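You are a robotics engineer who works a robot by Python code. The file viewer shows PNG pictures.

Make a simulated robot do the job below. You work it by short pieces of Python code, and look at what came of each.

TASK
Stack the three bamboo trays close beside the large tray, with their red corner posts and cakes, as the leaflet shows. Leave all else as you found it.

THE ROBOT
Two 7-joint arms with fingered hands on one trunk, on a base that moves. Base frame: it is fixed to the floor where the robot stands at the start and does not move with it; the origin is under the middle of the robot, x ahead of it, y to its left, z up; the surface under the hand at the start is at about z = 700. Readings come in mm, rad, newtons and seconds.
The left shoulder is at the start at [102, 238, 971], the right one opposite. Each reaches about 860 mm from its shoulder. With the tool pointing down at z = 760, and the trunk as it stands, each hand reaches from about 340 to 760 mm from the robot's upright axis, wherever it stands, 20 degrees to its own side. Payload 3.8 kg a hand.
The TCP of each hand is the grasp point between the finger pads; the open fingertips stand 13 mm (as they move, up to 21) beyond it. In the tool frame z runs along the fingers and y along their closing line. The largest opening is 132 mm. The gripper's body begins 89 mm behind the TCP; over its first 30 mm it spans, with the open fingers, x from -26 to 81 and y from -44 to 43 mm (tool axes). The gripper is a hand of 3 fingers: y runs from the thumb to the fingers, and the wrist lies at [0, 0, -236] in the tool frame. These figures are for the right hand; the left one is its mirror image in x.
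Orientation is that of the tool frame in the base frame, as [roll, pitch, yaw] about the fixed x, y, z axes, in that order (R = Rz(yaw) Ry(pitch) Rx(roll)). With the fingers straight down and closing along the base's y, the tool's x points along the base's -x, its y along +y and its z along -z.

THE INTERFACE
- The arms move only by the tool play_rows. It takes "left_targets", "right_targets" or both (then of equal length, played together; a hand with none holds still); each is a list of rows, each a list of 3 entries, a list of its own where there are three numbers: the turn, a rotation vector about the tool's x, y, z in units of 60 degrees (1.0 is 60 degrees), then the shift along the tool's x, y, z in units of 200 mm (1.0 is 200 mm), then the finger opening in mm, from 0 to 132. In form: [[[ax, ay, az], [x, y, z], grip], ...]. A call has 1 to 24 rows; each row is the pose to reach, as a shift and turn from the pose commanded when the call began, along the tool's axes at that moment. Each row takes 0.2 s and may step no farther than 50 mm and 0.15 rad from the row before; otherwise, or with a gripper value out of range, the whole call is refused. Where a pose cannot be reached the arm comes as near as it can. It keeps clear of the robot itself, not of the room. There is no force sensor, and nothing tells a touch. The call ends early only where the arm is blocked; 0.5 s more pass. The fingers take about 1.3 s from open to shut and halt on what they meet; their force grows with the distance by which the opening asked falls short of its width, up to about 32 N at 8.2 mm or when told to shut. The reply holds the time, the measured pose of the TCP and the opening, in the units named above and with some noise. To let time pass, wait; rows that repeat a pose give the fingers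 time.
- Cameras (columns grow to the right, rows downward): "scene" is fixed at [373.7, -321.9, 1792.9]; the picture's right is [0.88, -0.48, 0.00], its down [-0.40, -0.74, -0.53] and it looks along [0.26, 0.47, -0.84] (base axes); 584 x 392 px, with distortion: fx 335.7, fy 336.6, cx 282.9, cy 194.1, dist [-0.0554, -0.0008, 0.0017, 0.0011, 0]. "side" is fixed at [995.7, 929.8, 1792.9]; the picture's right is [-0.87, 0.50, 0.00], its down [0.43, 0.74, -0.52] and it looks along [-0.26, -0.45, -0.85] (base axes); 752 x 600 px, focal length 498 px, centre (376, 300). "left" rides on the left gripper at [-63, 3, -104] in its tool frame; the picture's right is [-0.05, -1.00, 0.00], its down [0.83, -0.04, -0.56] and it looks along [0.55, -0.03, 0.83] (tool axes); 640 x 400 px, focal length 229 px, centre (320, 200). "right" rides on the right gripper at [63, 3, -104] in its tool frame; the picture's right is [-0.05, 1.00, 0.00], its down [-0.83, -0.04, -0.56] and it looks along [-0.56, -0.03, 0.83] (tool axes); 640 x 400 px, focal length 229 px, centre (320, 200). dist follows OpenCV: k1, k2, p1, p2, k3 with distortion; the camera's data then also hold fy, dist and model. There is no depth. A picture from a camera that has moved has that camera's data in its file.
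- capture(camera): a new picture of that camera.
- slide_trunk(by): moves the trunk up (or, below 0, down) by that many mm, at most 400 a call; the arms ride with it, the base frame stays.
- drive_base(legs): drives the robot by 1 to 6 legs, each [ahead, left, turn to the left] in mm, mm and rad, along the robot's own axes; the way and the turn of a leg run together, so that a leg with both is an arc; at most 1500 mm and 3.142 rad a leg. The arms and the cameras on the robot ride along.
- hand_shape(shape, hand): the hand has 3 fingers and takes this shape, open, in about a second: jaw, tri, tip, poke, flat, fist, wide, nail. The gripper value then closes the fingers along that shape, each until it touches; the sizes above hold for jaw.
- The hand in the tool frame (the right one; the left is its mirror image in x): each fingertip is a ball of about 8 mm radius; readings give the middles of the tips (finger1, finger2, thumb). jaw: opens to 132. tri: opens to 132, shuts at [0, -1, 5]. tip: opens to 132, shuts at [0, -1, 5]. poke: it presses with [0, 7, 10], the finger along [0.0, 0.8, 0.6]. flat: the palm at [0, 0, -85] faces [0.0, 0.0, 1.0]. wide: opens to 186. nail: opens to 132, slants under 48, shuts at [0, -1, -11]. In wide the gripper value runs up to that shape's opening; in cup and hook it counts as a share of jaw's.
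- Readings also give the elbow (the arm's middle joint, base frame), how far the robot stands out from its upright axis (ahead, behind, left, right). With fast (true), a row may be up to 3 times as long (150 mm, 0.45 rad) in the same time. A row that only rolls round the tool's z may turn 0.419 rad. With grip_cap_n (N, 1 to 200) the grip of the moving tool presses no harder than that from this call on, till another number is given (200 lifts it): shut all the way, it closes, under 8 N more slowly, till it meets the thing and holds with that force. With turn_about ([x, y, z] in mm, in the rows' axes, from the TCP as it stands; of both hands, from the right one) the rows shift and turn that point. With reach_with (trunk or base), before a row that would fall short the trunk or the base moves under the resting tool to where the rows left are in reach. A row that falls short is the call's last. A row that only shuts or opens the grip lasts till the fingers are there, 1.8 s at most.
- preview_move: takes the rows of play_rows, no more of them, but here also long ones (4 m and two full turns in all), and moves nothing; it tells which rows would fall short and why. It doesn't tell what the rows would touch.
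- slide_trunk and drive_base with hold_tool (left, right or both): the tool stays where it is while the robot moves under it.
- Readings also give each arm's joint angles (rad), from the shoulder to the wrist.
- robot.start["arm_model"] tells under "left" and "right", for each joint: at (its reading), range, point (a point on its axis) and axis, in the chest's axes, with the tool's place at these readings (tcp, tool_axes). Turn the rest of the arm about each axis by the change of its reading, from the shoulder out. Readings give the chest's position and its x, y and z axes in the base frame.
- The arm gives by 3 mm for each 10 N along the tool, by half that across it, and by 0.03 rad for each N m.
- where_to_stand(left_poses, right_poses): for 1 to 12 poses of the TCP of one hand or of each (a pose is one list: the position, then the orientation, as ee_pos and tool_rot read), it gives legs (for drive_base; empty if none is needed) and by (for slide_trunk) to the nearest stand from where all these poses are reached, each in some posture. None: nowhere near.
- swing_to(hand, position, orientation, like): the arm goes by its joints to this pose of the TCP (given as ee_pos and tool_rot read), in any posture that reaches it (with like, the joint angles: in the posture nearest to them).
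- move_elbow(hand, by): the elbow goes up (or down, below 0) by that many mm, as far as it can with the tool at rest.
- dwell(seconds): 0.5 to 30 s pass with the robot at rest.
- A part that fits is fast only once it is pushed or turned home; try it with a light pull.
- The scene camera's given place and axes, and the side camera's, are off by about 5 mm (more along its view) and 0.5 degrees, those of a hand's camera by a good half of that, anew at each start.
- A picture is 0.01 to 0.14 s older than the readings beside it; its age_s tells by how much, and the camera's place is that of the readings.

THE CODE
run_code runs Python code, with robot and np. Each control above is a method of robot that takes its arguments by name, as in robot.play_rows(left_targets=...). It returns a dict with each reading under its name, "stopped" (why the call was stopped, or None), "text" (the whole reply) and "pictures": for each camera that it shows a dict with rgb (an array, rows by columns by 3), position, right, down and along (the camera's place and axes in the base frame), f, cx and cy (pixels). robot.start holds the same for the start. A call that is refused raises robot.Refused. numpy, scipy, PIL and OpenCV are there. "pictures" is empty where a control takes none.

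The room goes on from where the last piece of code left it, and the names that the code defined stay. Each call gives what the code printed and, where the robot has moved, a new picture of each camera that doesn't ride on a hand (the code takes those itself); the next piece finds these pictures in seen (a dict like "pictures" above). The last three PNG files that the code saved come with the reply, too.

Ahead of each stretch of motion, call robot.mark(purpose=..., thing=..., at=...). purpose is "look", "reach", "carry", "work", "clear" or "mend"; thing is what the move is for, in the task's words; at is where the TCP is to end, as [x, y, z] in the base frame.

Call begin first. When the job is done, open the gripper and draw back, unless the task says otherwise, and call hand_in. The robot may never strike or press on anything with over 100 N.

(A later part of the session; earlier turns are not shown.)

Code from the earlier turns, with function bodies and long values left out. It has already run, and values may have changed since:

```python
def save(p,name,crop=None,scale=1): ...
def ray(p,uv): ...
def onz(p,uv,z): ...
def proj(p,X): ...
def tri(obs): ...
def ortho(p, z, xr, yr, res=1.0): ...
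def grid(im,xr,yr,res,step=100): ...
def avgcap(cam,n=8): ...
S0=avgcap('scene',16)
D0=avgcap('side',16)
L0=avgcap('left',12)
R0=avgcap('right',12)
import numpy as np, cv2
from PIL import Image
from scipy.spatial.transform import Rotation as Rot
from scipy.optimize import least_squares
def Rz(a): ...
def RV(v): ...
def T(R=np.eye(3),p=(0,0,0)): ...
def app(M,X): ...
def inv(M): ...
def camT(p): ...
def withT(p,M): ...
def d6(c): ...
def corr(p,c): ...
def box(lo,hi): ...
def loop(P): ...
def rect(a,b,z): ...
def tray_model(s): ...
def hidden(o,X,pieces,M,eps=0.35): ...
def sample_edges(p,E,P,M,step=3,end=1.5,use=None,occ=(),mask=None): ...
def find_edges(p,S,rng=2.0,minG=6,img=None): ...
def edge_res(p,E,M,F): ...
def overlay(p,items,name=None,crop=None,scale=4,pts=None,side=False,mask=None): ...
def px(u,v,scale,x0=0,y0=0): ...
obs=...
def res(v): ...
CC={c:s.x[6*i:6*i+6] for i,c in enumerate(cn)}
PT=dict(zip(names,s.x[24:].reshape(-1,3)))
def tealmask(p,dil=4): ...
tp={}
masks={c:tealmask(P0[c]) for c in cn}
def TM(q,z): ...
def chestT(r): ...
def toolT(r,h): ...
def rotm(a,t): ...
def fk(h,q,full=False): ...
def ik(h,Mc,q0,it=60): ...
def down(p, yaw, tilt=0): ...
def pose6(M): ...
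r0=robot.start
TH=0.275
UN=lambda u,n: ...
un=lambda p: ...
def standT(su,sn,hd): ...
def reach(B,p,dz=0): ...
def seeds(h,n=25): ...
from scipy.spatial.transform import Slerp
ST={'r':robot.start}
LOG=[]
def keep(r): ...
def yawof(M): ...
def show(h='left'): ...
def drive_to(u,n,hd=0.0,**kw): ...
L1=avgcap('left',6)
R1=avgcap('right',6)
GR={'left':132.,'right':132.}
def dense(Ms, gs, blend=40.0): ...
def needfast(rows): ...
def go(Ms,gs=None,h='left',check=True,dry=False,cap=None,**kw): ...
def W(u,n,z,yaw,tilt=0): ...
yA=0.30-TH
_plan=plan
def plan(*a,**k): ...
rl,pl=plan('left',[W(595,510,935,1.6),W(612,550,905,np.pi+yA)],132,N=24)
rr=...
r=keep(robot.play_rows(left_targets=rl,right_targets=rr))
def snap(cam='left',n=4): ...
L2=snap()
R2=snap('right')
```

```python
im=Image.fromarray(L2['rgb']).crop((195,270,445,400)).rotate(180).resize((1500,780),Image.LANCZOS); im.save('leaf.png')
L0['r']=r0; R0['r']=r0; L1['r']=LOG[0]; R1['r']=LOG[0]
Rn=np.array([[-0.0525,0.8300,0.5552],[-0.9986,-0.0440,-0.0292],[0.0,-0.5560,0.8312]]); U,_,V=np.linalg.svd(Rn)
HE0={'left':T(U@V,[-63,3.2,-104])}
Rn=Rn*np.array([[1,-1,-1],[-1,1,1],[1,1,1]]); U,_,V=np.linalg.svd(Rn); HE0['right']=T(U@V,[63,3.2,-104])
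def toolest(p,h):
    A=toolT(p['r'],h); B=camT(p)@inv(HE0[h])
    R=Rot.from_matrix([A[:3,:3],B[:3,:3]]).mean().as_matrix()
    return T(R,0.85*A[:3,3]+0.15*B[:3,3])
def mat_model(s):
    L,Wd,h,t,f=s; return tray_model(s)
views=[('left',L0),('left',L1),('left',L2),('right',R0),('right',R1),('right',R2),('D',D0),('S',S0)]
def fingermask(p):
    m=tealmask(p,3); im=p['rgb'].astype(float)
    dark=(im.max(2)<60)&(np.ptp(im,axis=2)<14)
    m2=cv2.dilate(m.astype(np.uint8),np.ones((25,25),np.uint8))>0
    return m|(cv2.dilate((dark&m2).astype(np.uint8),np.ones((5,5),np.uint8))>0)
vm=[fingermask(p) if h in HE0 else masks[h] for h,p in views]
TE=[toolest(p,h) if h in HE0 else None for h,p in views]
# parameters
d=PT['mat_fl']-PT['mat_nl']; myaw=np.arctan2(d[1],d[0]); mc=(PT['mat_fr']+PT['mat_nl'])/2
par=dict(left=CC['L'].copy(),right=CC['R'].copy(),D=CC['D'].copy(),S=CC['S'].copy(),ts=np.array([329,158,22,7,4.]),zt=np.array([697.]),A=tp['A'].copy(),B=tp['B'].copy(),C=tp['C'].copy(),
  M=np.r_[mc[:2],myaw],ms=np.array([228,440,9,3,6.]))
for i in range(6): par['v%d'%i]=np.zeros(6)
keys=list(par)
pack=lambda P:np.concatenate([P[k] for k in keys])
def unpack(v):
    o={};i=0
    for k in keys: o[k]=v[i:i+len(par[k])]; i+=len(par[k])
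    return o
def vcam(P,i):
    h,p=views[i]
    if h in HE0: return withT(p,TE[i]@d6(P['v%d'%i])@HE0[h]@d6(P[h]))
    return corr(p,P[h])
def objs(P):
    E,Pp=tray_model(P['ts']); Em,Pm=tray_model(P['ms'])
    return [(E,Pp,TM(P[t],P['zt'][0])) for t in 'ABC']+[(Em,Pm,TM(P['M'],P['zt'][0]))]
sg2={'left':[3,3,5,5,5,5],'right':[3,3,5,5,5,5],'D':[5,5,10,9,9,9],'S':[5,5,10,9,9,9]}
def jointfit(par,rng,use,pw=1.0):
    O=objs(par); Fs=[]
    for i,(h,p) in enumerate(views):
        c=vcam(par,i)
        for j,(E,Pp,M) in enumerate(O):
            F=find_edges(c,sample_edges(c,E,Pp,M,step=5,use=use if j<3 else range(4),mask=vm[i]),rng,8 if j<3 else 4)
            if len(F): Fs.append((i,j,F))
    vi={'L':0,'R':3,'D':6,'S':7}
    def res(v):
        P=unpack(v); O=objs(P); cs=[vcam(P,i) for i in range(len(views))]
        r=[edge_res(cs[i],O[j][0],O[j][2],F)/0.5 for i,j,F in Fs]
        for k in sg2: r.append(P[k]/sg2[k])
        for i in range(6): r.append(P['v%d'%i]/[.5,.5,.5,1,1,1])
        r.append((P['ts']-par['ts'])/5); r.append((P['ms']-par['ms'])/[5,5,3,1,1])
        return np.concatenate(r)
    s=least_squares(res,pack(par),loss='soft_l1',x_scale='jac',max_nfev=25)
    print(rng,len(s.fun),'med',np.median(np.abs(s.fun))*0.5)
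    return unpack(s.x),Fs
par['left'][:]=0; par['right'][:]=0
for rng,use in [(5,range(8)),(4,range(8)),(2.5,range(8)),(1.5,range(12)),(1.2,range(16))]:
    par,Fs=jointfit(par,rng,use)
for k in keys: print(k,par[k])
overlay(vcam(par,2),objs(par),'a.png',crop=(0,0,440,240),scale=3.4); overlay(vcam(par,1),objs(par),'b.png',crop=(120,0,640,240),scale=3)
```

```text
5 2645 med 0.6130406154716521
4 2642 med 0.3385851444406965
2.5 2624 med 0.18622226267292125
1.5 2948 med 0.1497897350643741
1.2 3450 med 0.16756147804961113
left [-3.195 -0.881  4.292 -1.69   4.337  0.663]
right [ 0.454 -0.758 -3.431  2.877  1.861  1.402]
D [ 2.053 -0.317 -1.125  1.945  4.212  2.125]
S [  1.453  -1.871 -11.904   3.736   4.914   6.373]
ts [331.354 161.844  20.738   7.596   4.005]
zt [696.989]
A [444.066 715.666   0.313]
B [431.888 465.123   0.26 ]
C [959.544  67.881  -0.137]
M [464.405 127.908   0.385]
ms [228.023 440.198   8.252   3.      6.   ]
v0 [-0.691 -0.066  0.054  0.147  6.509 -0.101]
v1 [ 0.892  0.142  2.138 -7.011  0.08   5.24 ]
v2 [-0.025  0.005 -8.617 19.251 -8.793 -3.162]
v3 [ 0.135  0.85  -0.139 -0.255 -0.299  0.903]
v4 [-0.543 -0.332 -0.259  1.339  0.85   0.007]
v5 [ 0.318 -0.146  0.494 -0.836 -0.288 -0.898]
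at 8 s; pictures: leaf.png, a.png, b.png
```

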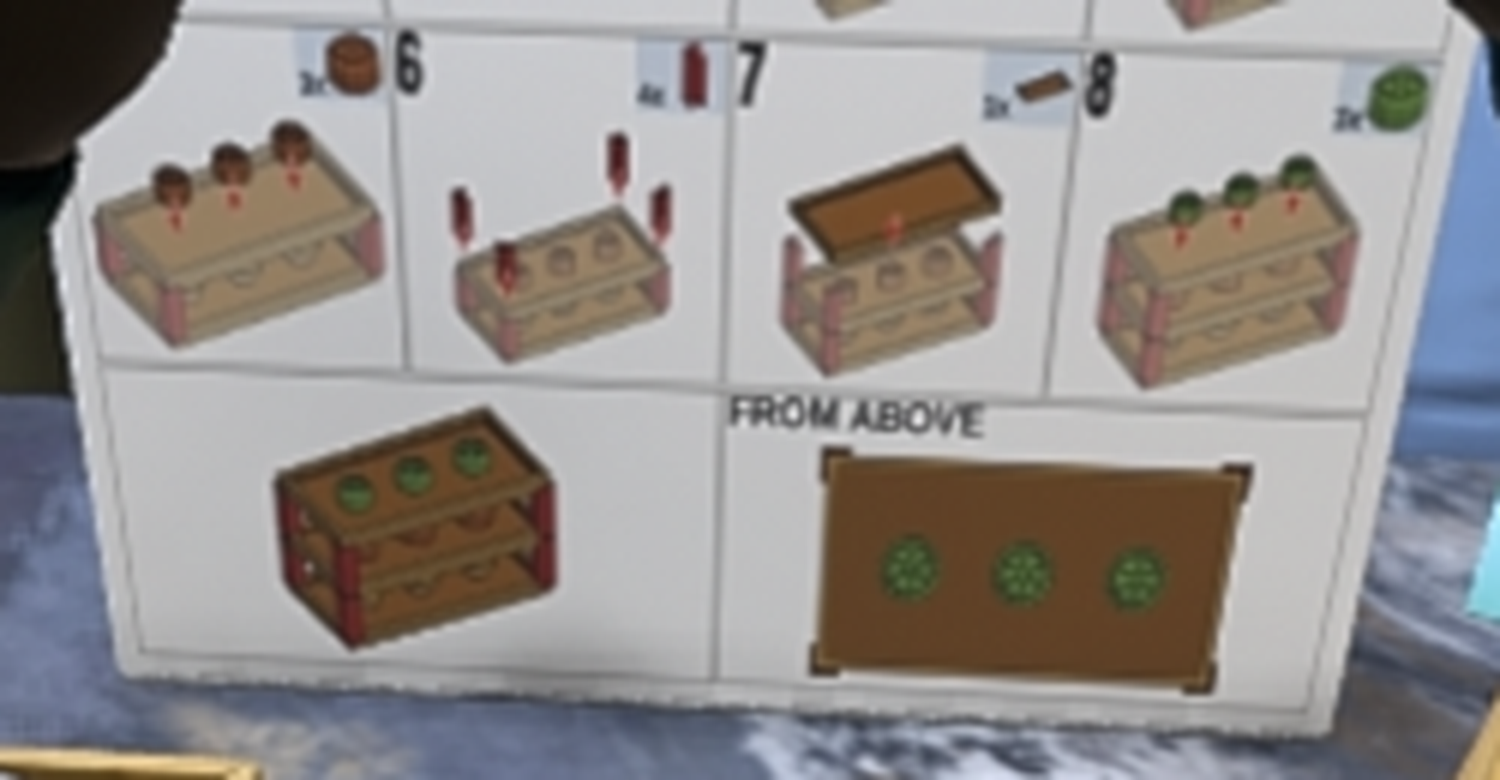

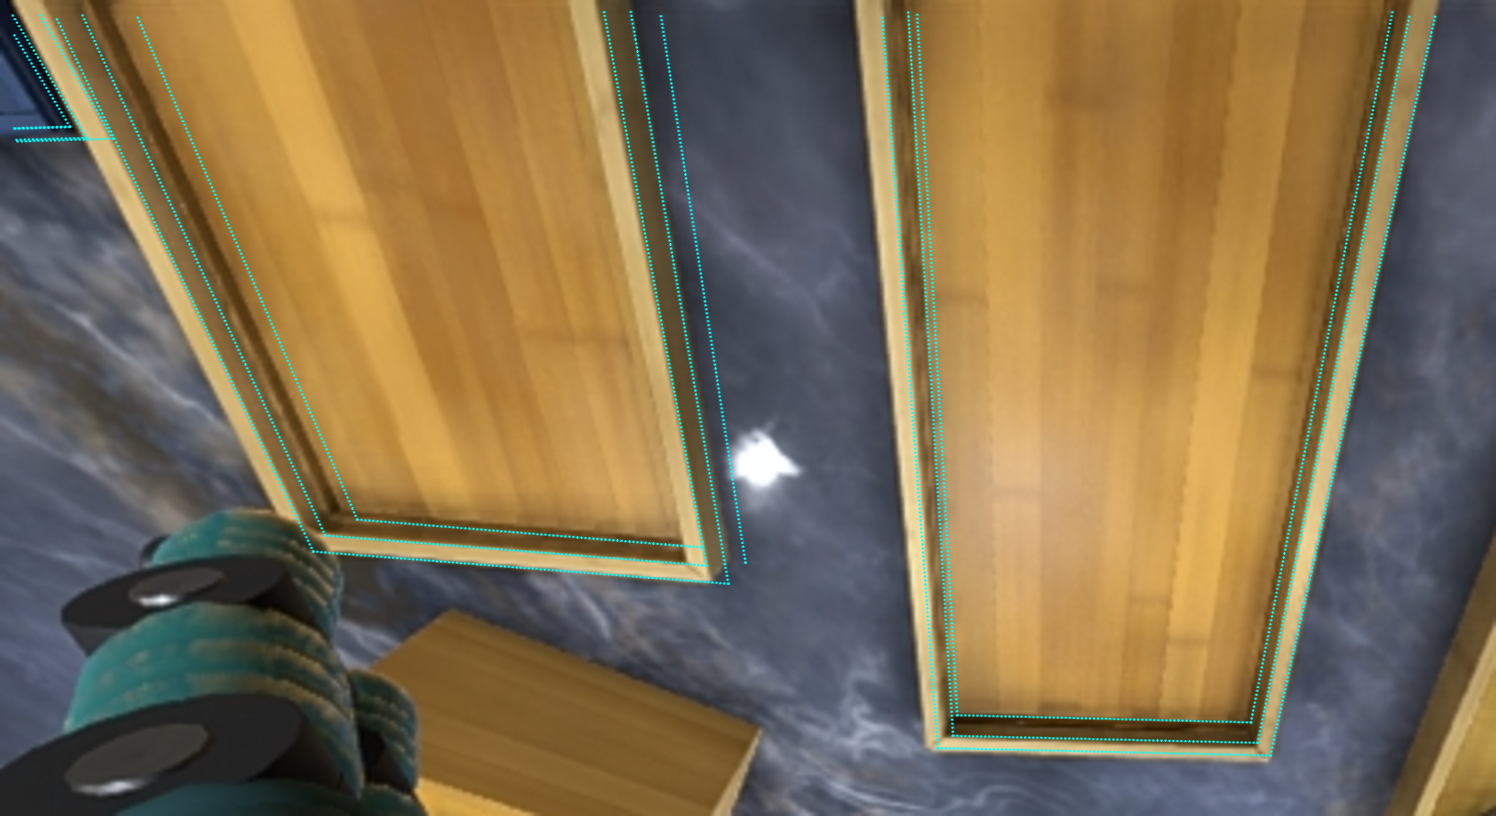

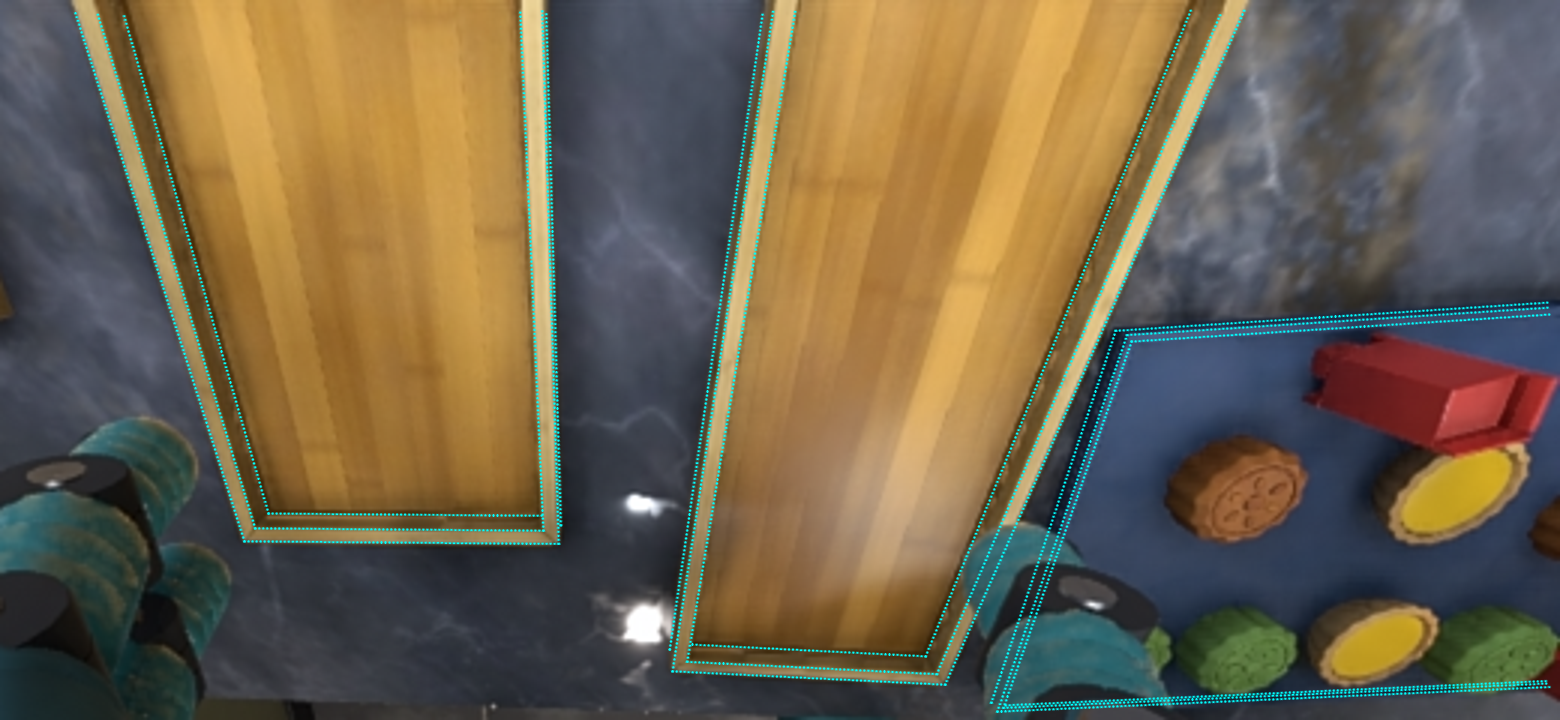

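```python
sgn={'nr':(-1,-1),'nl':(-1,1),'fl':(1,1),'fr':(1,-1)}
picks=[(2,'A','fr',px(931,750,3.4)),(2,'A','fl',px(1270,759,3.4)),(2,'B','fl',px(712,583,3.4)),
 (1,'A','nl',px(242,542,3,120,0)),(1,'A','nr',px(560,545,3,120,0)),(1,'B','nl',px(671,671,3,120,0)),(1,'B','nr',px(945,683,3,120,0)),
 (4,'B','fr',px(1085,217,2)),(4,'C','nl',px(586,410,2)),(4,'C','fl',px(499,640,2)),(5,'C','fr',px(653,685,2)),(5,'C','fl',px(768,708,2)),
 (3,'C','fr',px(721,691,2)),(4,'M','fr',px(238,88,2)),(5,'M','fr',px(806,353,2)),(1,'M','fl',px(1115,331,3,120,0))]
vi={'L':0,'R':3,'D':6,'S':7}
for k,v in obs.items():
    if '_' in k:
        t,c=k.split('_'); t='M' if t=='mat' else t
        for cam,uv in v:
            if not(cam=='R' and k=='C_nr') and not (cam=='D' and k in('A_nr',)): picks.append((vi[cam],t,c,uv))
def cornerpt(P,t,c):
    s=P['ms'] if t=='M' else P['ts']; return app(TM(P[t],P['zt'][0]),[sgn[c][0]*s[0]/2,sgn[c][1]*s[1]/2,s[2]])
def res(v):
    P=unpack(v); cs=[vcam(P,i) for i in range(len(views))]
    r=[(proj(cs[i],cornerpt(P,t,c))[0]-uv)/0.5 for i,t,c,uv in picks]
    for k in sg2: r.append(P[k]/sg2[k])
    for i in range(6): r.append(P['v%d'%i]/[.5,.5,.5,1,1,1])
    r.append((P['ts']-[330,160,22,7.5,4])/[5,5,1,.1,.1]); r.append((P['ms']-par['ms'])/[5,5,3,1,1])
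    return np.concatenate(r)
s=least_squares(res,pack(par),loss='soft_l1',x_scale='jac'); par=unpack(s.x)
for k in keys: print(k,par[k])
print(np.round(s.fun[:2*len(picks)].reshape(-1,2).T*0.5,1))
for rng,use in [(2,range(8)),(1.5,range(8)),(1.5,range(12)),(1.0,range(16)),(1.0,range(16))]:
    par,Fs=jointfit(par,rng,use)
for k in keys: print(k,par[k])
overlay(vcam(par,2),objs(par),'a.png',crop=(0,0,440,240),scale=3.4); overlay(vcam(par,1),objs(par),'b.png',crop=(120,0,640,240),scale=3); overlay(vcam(par,4),objs(par),'c.png',scale=2.3)
```

```text
left [-0.688  1.406  7.225  1.403  4.599  0.099]
right [-2.472 -0.977  0.48  -2.977  7.21  -1.417]
D [ 0.317 -0.77  -1.129  2.268  3.686 -2.856]
S [  0.837  -2.356 -10.035   4.367   5.461   1.958]
ts [330.904 160.511  21.951   7.5     4.   ]
zt [697.167]
A [443.917 710.859   0.315]
B [433.383 461.428   0.264]
C [961.172  68.822  -0.135]
M [466.498 125.497   0.392]
ms [229.605 440.427   8.701   3.      6.   ]
v0 [ 0.253  0.159  0.03  -0.3    0.216 -0.437]
v1 [-0.194 -0.145  0.101  0.348 -0.424  0.225]
v2 [ 0.009  0.004 -0.118  0.077  0.102  0.105]
v3 [-0.037  0.015 -0.154 -0.047 -0.511 -0.282]
v4 [ 0.083 -0.07   0.071 -0.154  0.042  0.273]
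v5 [-0.023  0.003  0.097  0.077  0.305 -0.143]
[[-0.3  0.3  0.   0.2 -1.1  0.4 -0.7  0.1 -0.5 -0.2 -0.2  0.5  0.2  0.2 -0.1  1.5 -0.2 -0.4  2.1 -0.2  1.4 -0.2 -0.2  0.2  0.5  0.1 -0.4 -0.5 -0.1 -0.2  0.3
   0.4 -0.5 -0.   0.1 -1.   0.   0.1  0.6  0.4 -0.1 -0.4  0.7 -0.1  0.2  0.9 -0.  -2.1 -0.2 -0.7  0.2]
 [-0.   0.4 -0.1 -0.1 -0.4 -0.2 -0.1  0.1 -0.3 -0.   0.1 -1.1  0.2  0.   0.2  0.5  0.3 -0.1 -0.6 -0.3  0.8  0.6 -0.1  0.1 -0.6 -1.1  0.1  0.3  0.4  0.5  0.2
  -0.2 -0.4  0.1  0.3 -0.5  0.2  1.1 -0.1 -1.3  0.4 -1.4 -1.  -0.4  0.2 -0.1  0.9  1.8 -0.1  0.3 -1.3]]
2 2557 med 0.11386041703921362
1.5 2587 med 0.10213958461292749
1.5 2978 med 0.1042492871545053
1.0 3464 med 0.12596692978203783
1.0 3461 med 0.12540104915968503
left [ 2.472 -0.021  5.894 -3.562 -2.664 -2.287]
right [-1.011 -0.24  -1.629 -1.098  4.921  1.35 ]
D [-0.454 -5.442  3.139  0.621  4.746 -0.133]
S [ 2.085  0.956 -9.848  5.699  5.221  3.911]
ts [330.602 161.331  20.541   7.542   3.848]
zt [699.918]
A [444.08  710.585   0.313]
B [433.169 461.072   0.262]
C [958.781  67.17   -0.134]
M [465.832 126.11    0.386]
ms [228.292 439.84    7.211   3.      6.   ]
v0 [ 0.561 -0.325  0.692 -0.178 -0.374  0.414]
v1 [-0.529  0.364 -0.508  0.15  -0.284 -0.334]
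v2 [ 0.008 -0.076 -0.017 -0.113  1.123 -0.07 ]
v3 [-0.775  0.85   0.019 -0.338  0.511  0.051]
v4 [ 1.466 -0.946 -1.006  1.131 -0.419  1.171]
v5 [-0.037 -0.013  0.768 -0.718 -0.125 -1.633]
at 8 s; pictures: a.png, b.png, c.png
```

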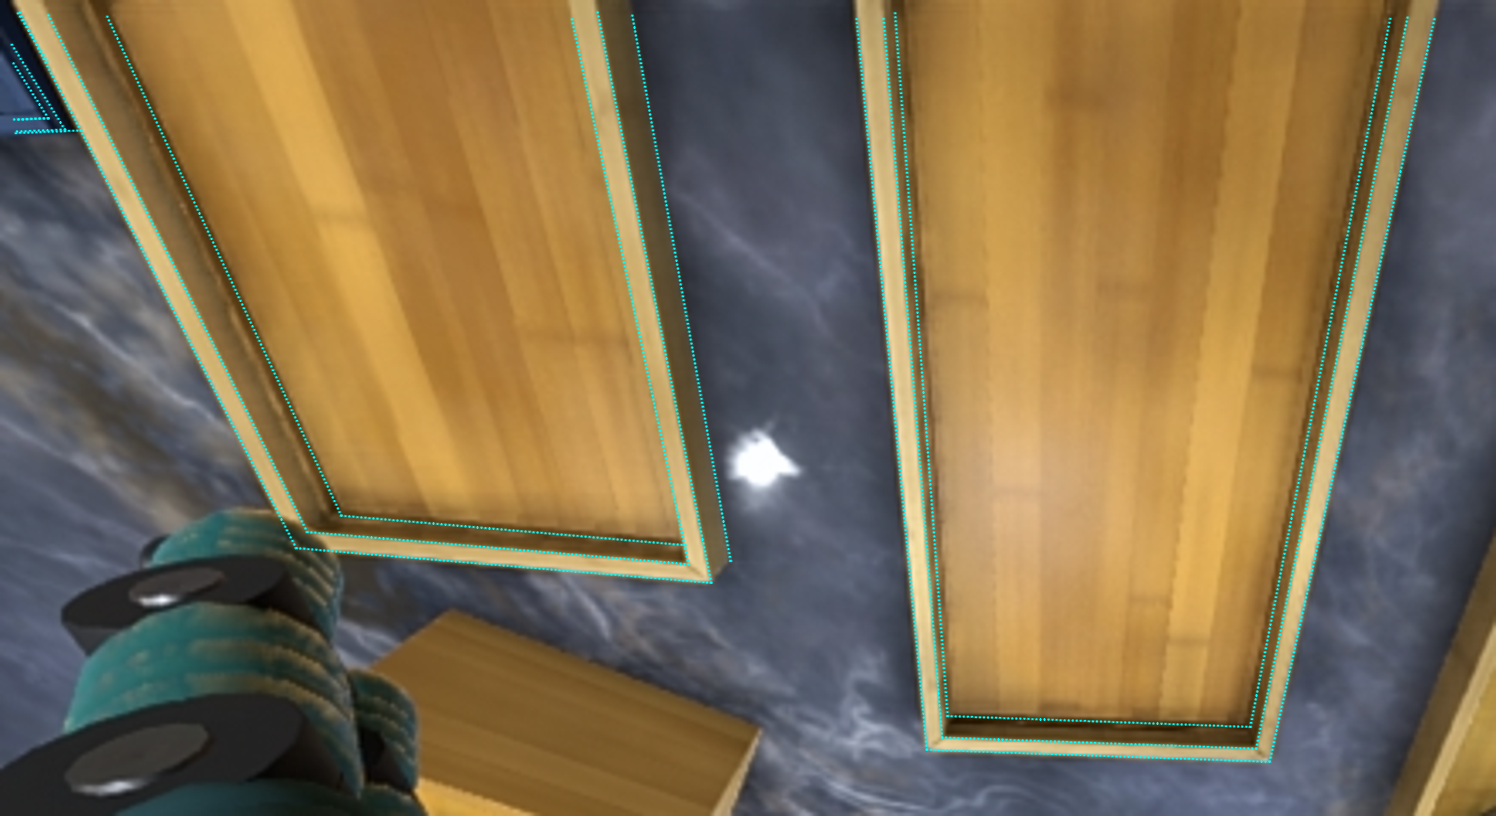

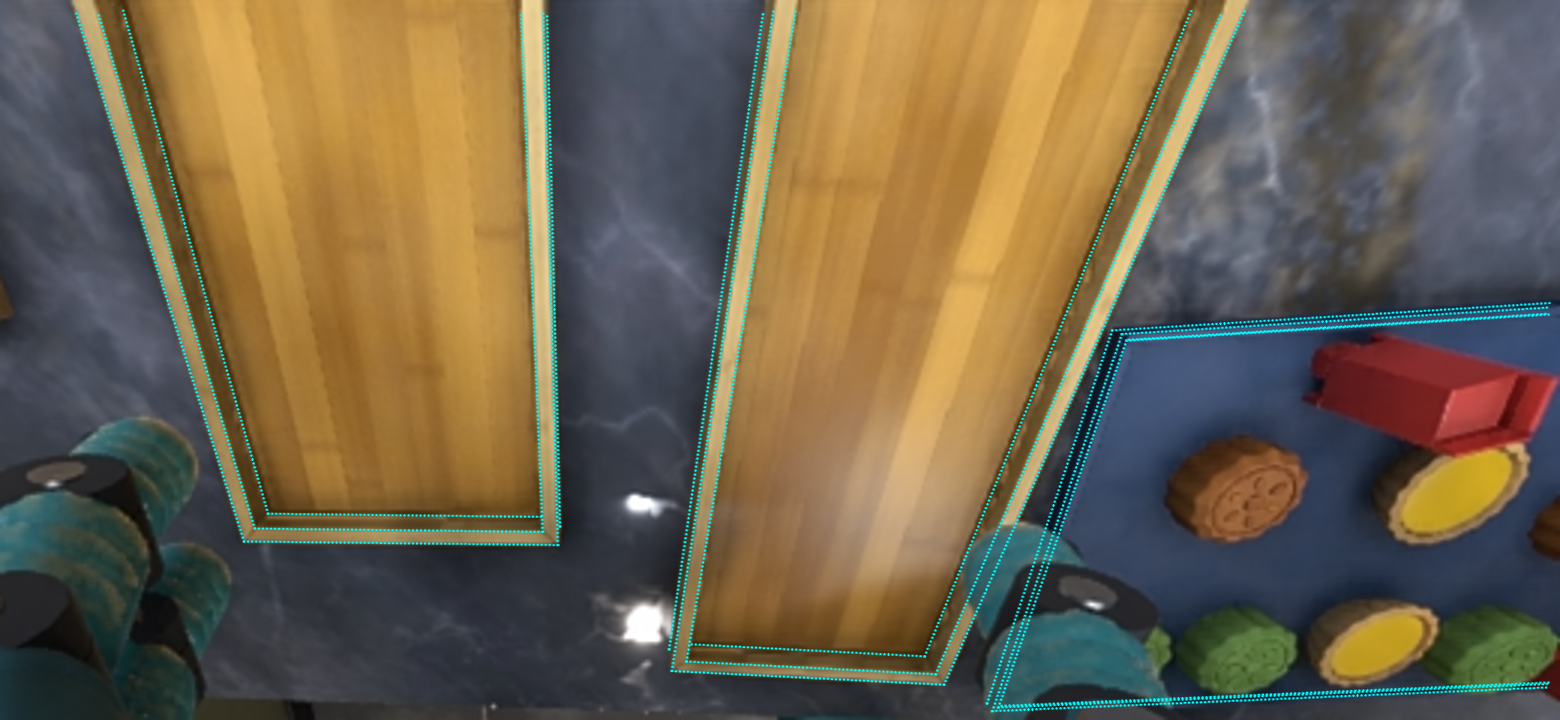

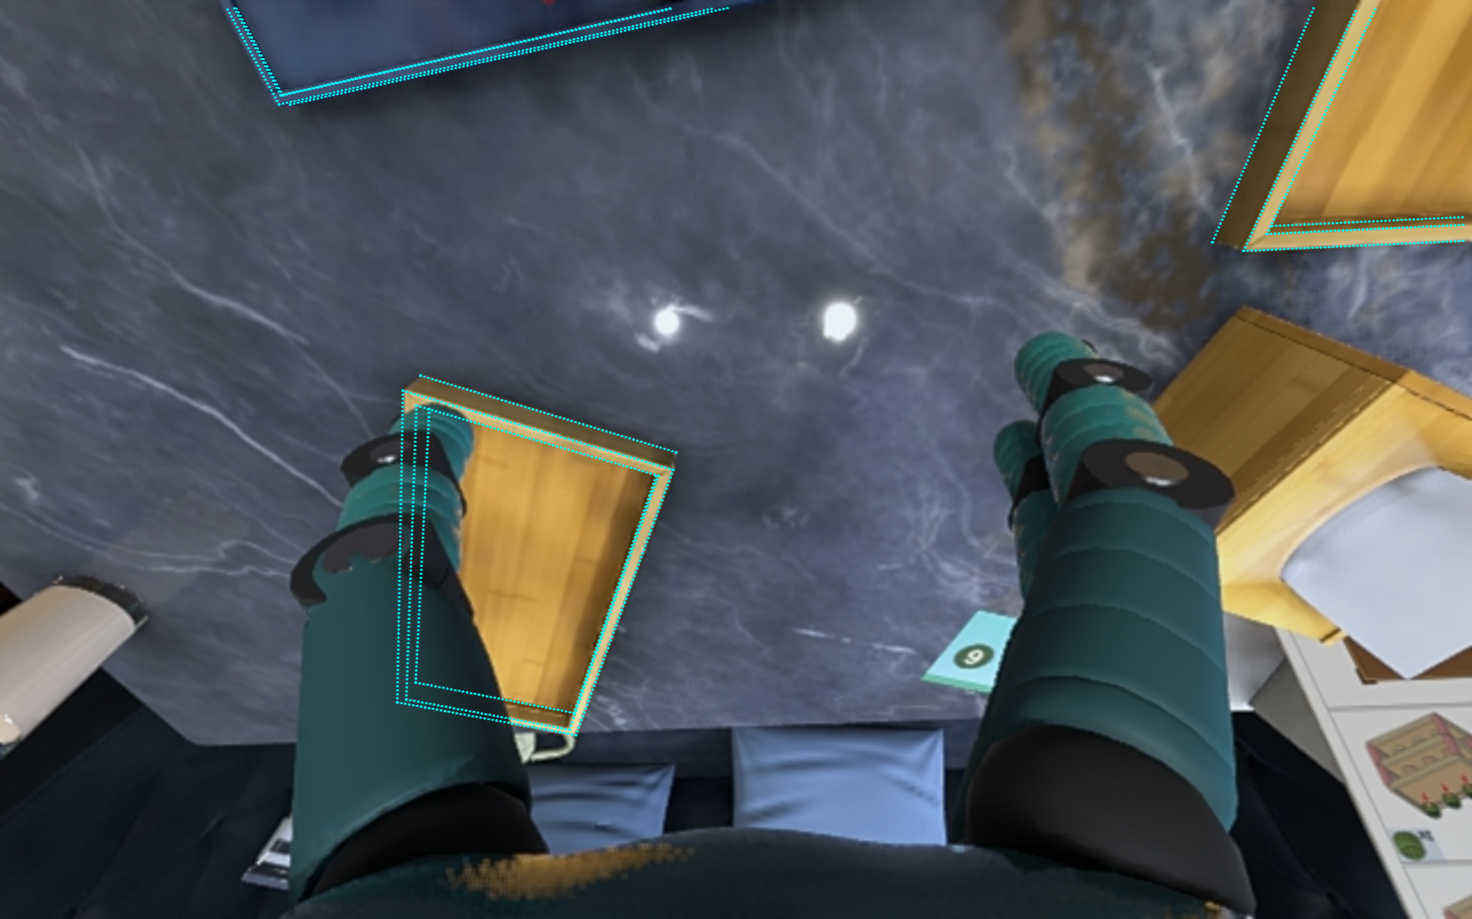

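```python
HE={h:HE0[h]@d6(par[h]) for h in HE0}
def cam(p,h='left'): return withT(p,toolest(p,h)@HE[h])
A=par['A']
robot.mark(purpose='reach',thing='first bamboo tray',at=[float(A[0]),float(A[1]),708])
go([down([A[0],A[1],750],A[2]+np.pi)],186)
L3=snap(); D3=avgcap('side',4)
overlay(cam(L3),objs(par),'a.png',scale=2.3); save(D3,'d.png',crop=(440,230,660,460),scale=5)
```

```text
left t 9.7 pos [442.2 709.1 748.8] un [618.138 562.378] yaw -2.832 z [-0.002 -0.002 -1.   ] grip 185.8 q [ 1.227  1.859 -0.763  1.799 -1.368  1.374  1.977] base [116.3, 139.1, 0.271]
at 10 s; pictures: scene, side, a.png, d.png
```

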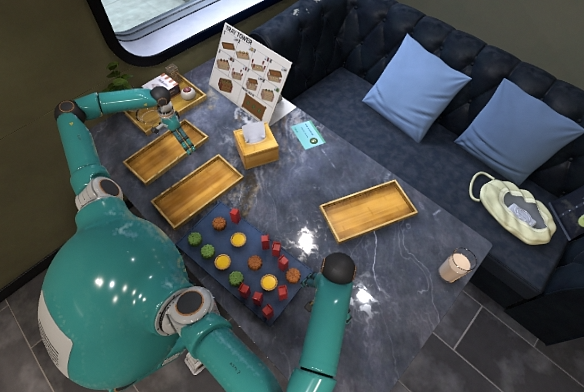

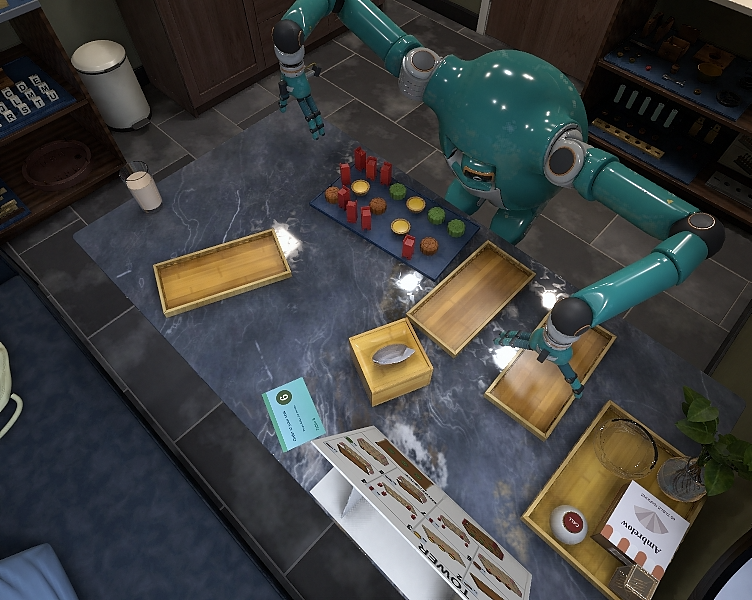

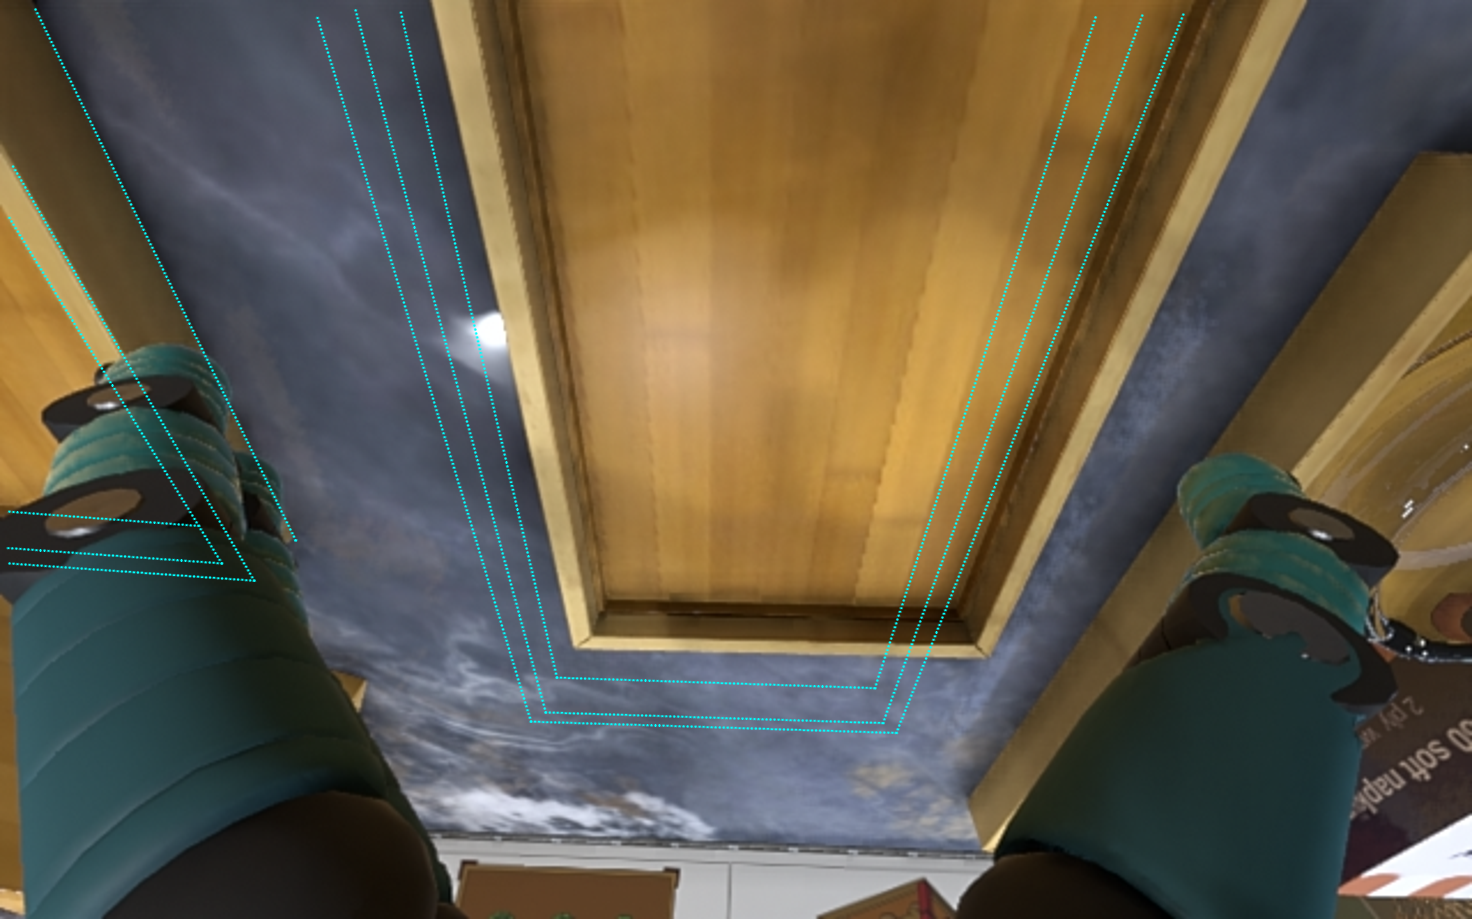

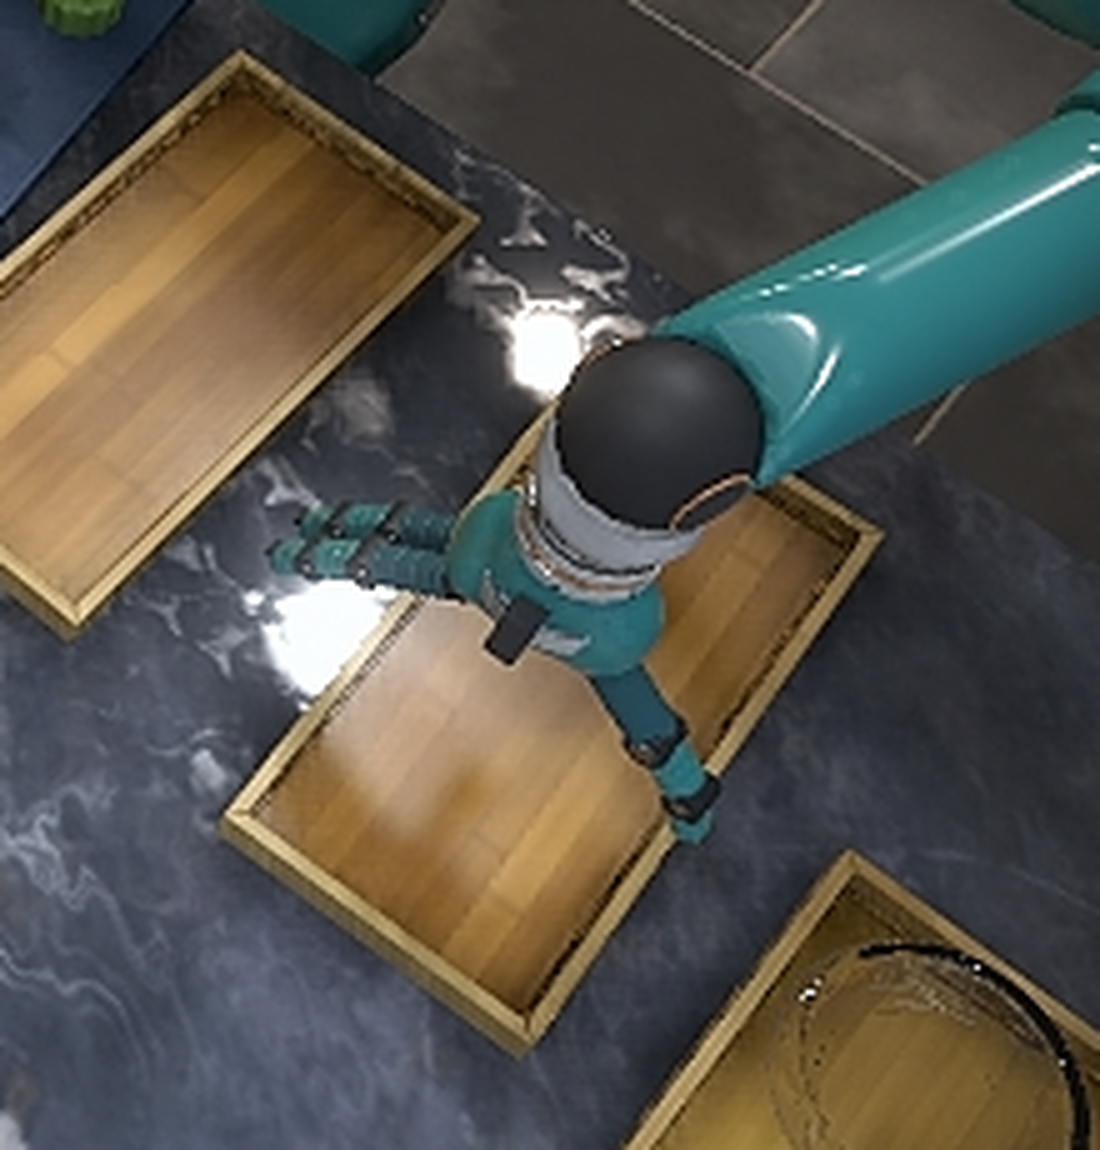

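```python
def fit_tray(cams,q0,z0,ts_=None,rngs=(3,2,1.2,1),use=range(8),occ=(),free='xyw',masks_=None,prior=None):
    # cams: list of corrected cameras; returns pose matrix
    E,Pp=tray_model(par['ts'] if ts_ is None else ts_)
    M=TM(q0,z0) if np.ndim(q0)==1 else q0.copy()
    idx=[{'x':0,'y':1,'z':2,'r':3,'p':4,'w':5}[c] for c in free]
    if masks_ is None: masks_=[fingermask(c) for c in cams]
    for rng in rngs:
        Fs=[find_edges(c,sample_edges(c,E,Pp,M,step=3,use=use,mask=m,occ=occ),rng,8) for c,m in zip(cams,masks_)]
        def mk(v):
            d=np.zeros(6); d[idx]=v; return M@d6(d)
        s=least_squares(lambda v:np.concatenate([edge_res(c,E,mk(v),F)/0.4 for c,F in zip(cams,Fs) if len(F)]+[v*0.02]),np.zeros(len(idx)),loss='soft_l1')
        M=mk(s.x)
    return M,(len(s.fun),round(float(np.median(np.abs(s.fun))*0.4),2))
def xyw(M): return np.r_[M[:3,3],np.arctan2(M[1,0],M[0,0])]
cD=lambda p:corr(p,par['D']); cS=lambda p:corr(p,par['S'])
q=onz(cD(D3),[px(882,531,5,440,230),px(528,1040,5,440,230),px(219,816,5,440,230)],720.5)
d=q[1]-q[0]; qA=np.r_[(q[0]+q[2])[:2]/2,np.arctan2(d[1],d[0])]
MA,info=fit_tray([cD(D3)],qA,700); print(xyw(MA),info,un(xyw(MA)))
MA2,info=fit_tray([cam(L3)],MA,700,rngs=(6,4,2,1.2),free='xyzw'); print(xyw(MA2),info)
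print('was',par['A'],un(par['A']))
q=onz(cD(D3),[px(1221,800,2),px(1042,1033,2)],722); print('large tray',[un(x) for x in q])
S3=avgcap('scene',4)
df=lambda a,b:np.clip(np.abs(a['rgb'].astype(int)-b['rgb']).max(2)*3,0,255).astype(np.uint8)
save(df(D3,D0),'d.png',scale=1.5)
E,Pp=tray_model(par['ts']); overlay(cam(L3),[(E,Pp,MA2)],'a.png',scale=2.3)
```

```text
[385.888 715.644 700.      0.331] (152, 0.08) [565.719 583.967]
[387.483 715.641 699.515   0.33 ] (506, 0.19)
was [444.08  710.585   0.313] [620.351 563.296]
large tray [array([551.818, 727.558]), array([892.951, 724.692])]
at 10 s; pictures: d.png, a.png
```

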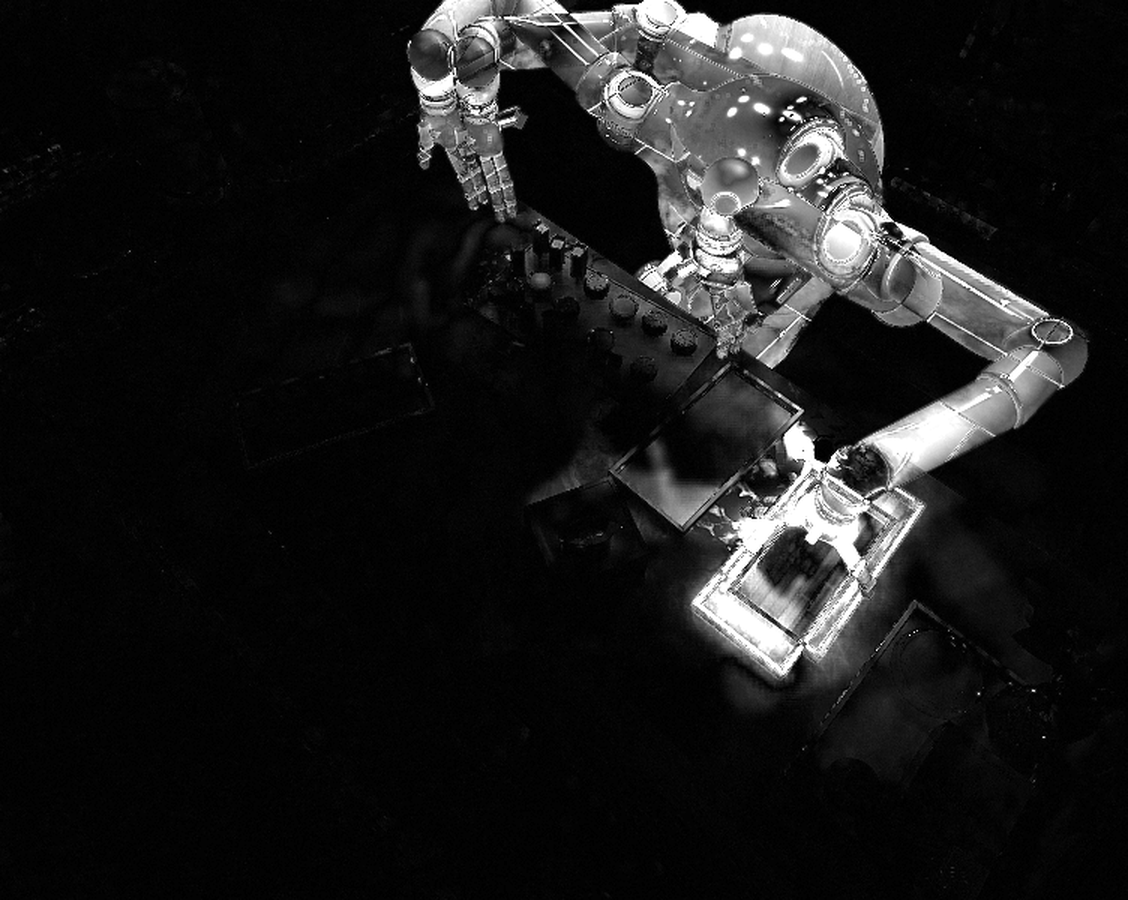

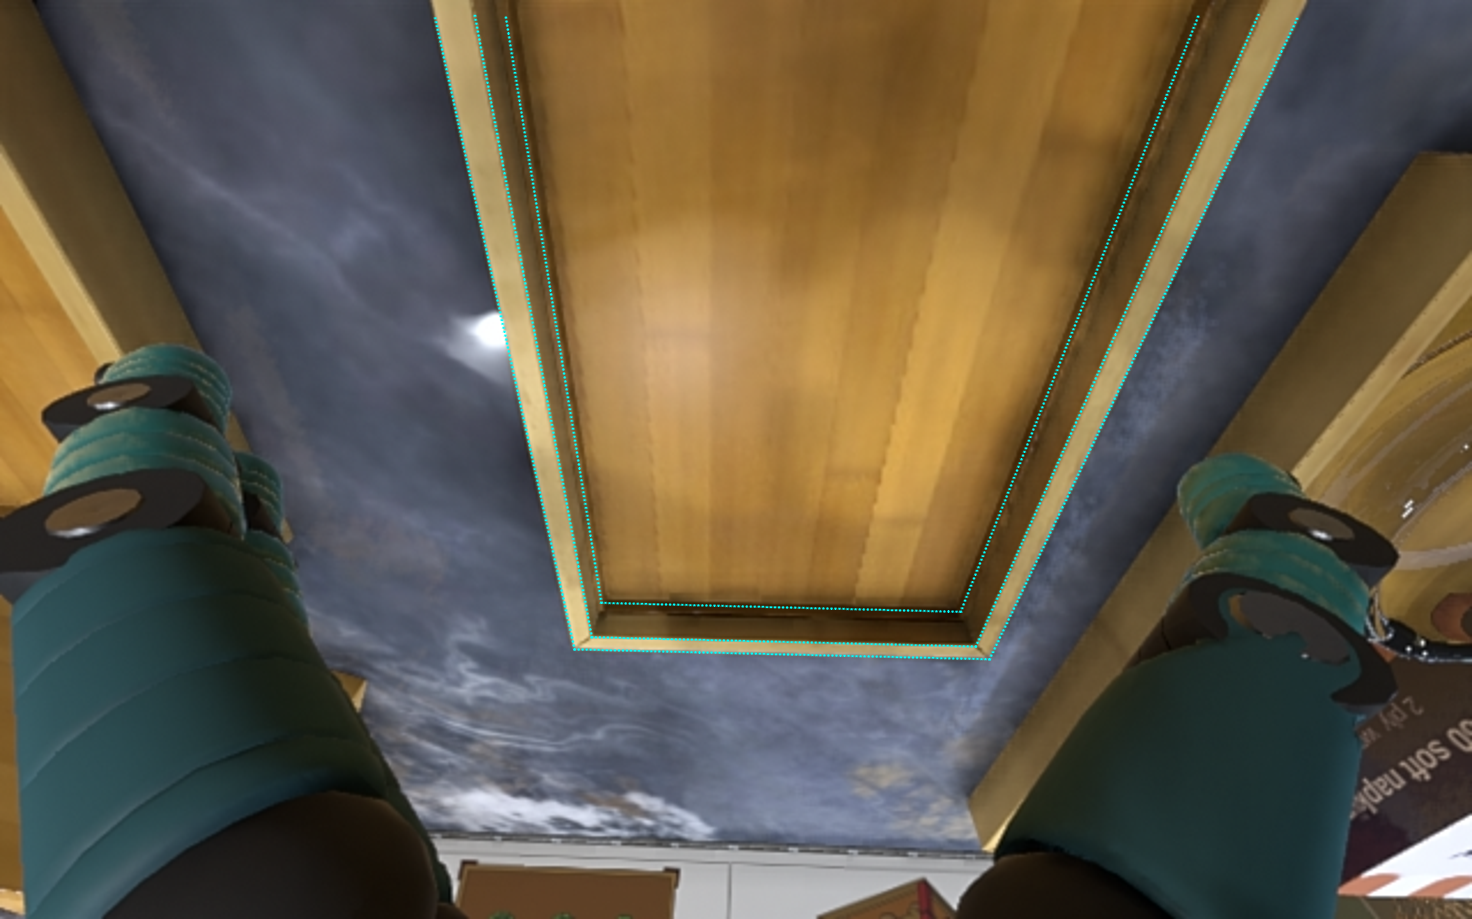

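```python
a=xyw(MA2); a[:2]=(a[:2]*2+xyw(MA)[:2])/3
robot.mark(purpose='reach',thing='first bamboo tray',at=[float(a[0]),float(a[1]),708])
go([down([a[0],a[1],738],a[3]+np.pi),down([a[0],a[1],708],a[3]+np.pi)],[186,184],blend=12,v=30)
L4=snap()
M4,info=fit_tray([cam(L4)],MA2,700,rngs=(6,4,2,1.2),free='xyzw'); print(xyw(M4),info)
print('tray in tool',app(inv(toolest(L4,'left')),M4[:3,3]))
overlay(cam(L4),[(E,Pp,M4)],'a.png',scale=2.3)
def grip(g,cap=None,h='left',n=1):
    a={h+'_targets':[[[0,0,0],[0,0,0],float(g)]]*n}
    if cap: a['grip_cap_n']=cap
    r=keep(robot.play_rows(**a)); GR[h]=float(g); show(h); print('tips',r[h+'_fingertips']); return r
c=app(inv(toolest(L4,'left')),M4[:3,3])
if abs(c[0])<4 and abs(c[1])<4 and info[1]<0.4:
    grip(145,cap=25); L5=snap()
    M5,info=fit_tray([cam(L5)],M4,700,rngs=(6,4,2,1.2),free='xyzw'); print(xyw(M5),info)
    overlay(cam(L5),[(E,Pp,M5)],'b.png',scale=2.3)
```

```text
left t 10.8 pos [388.  717.  710.1] un [568.12  584.699] yaw -2.816 z [-0.003 -0.002 -1.   ] grip 183.4 q [ 1.084  2.026 -0.885  1.918 -1.304  1.093  1.925] base [116.4, 139.1, 0.271]
[378.602 712.786 700.655   0.324] (346, 0.11)
tray in tool [-10.148   1.24    9.49 ]
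at 11 s; pictures: scene, side, a.png
```

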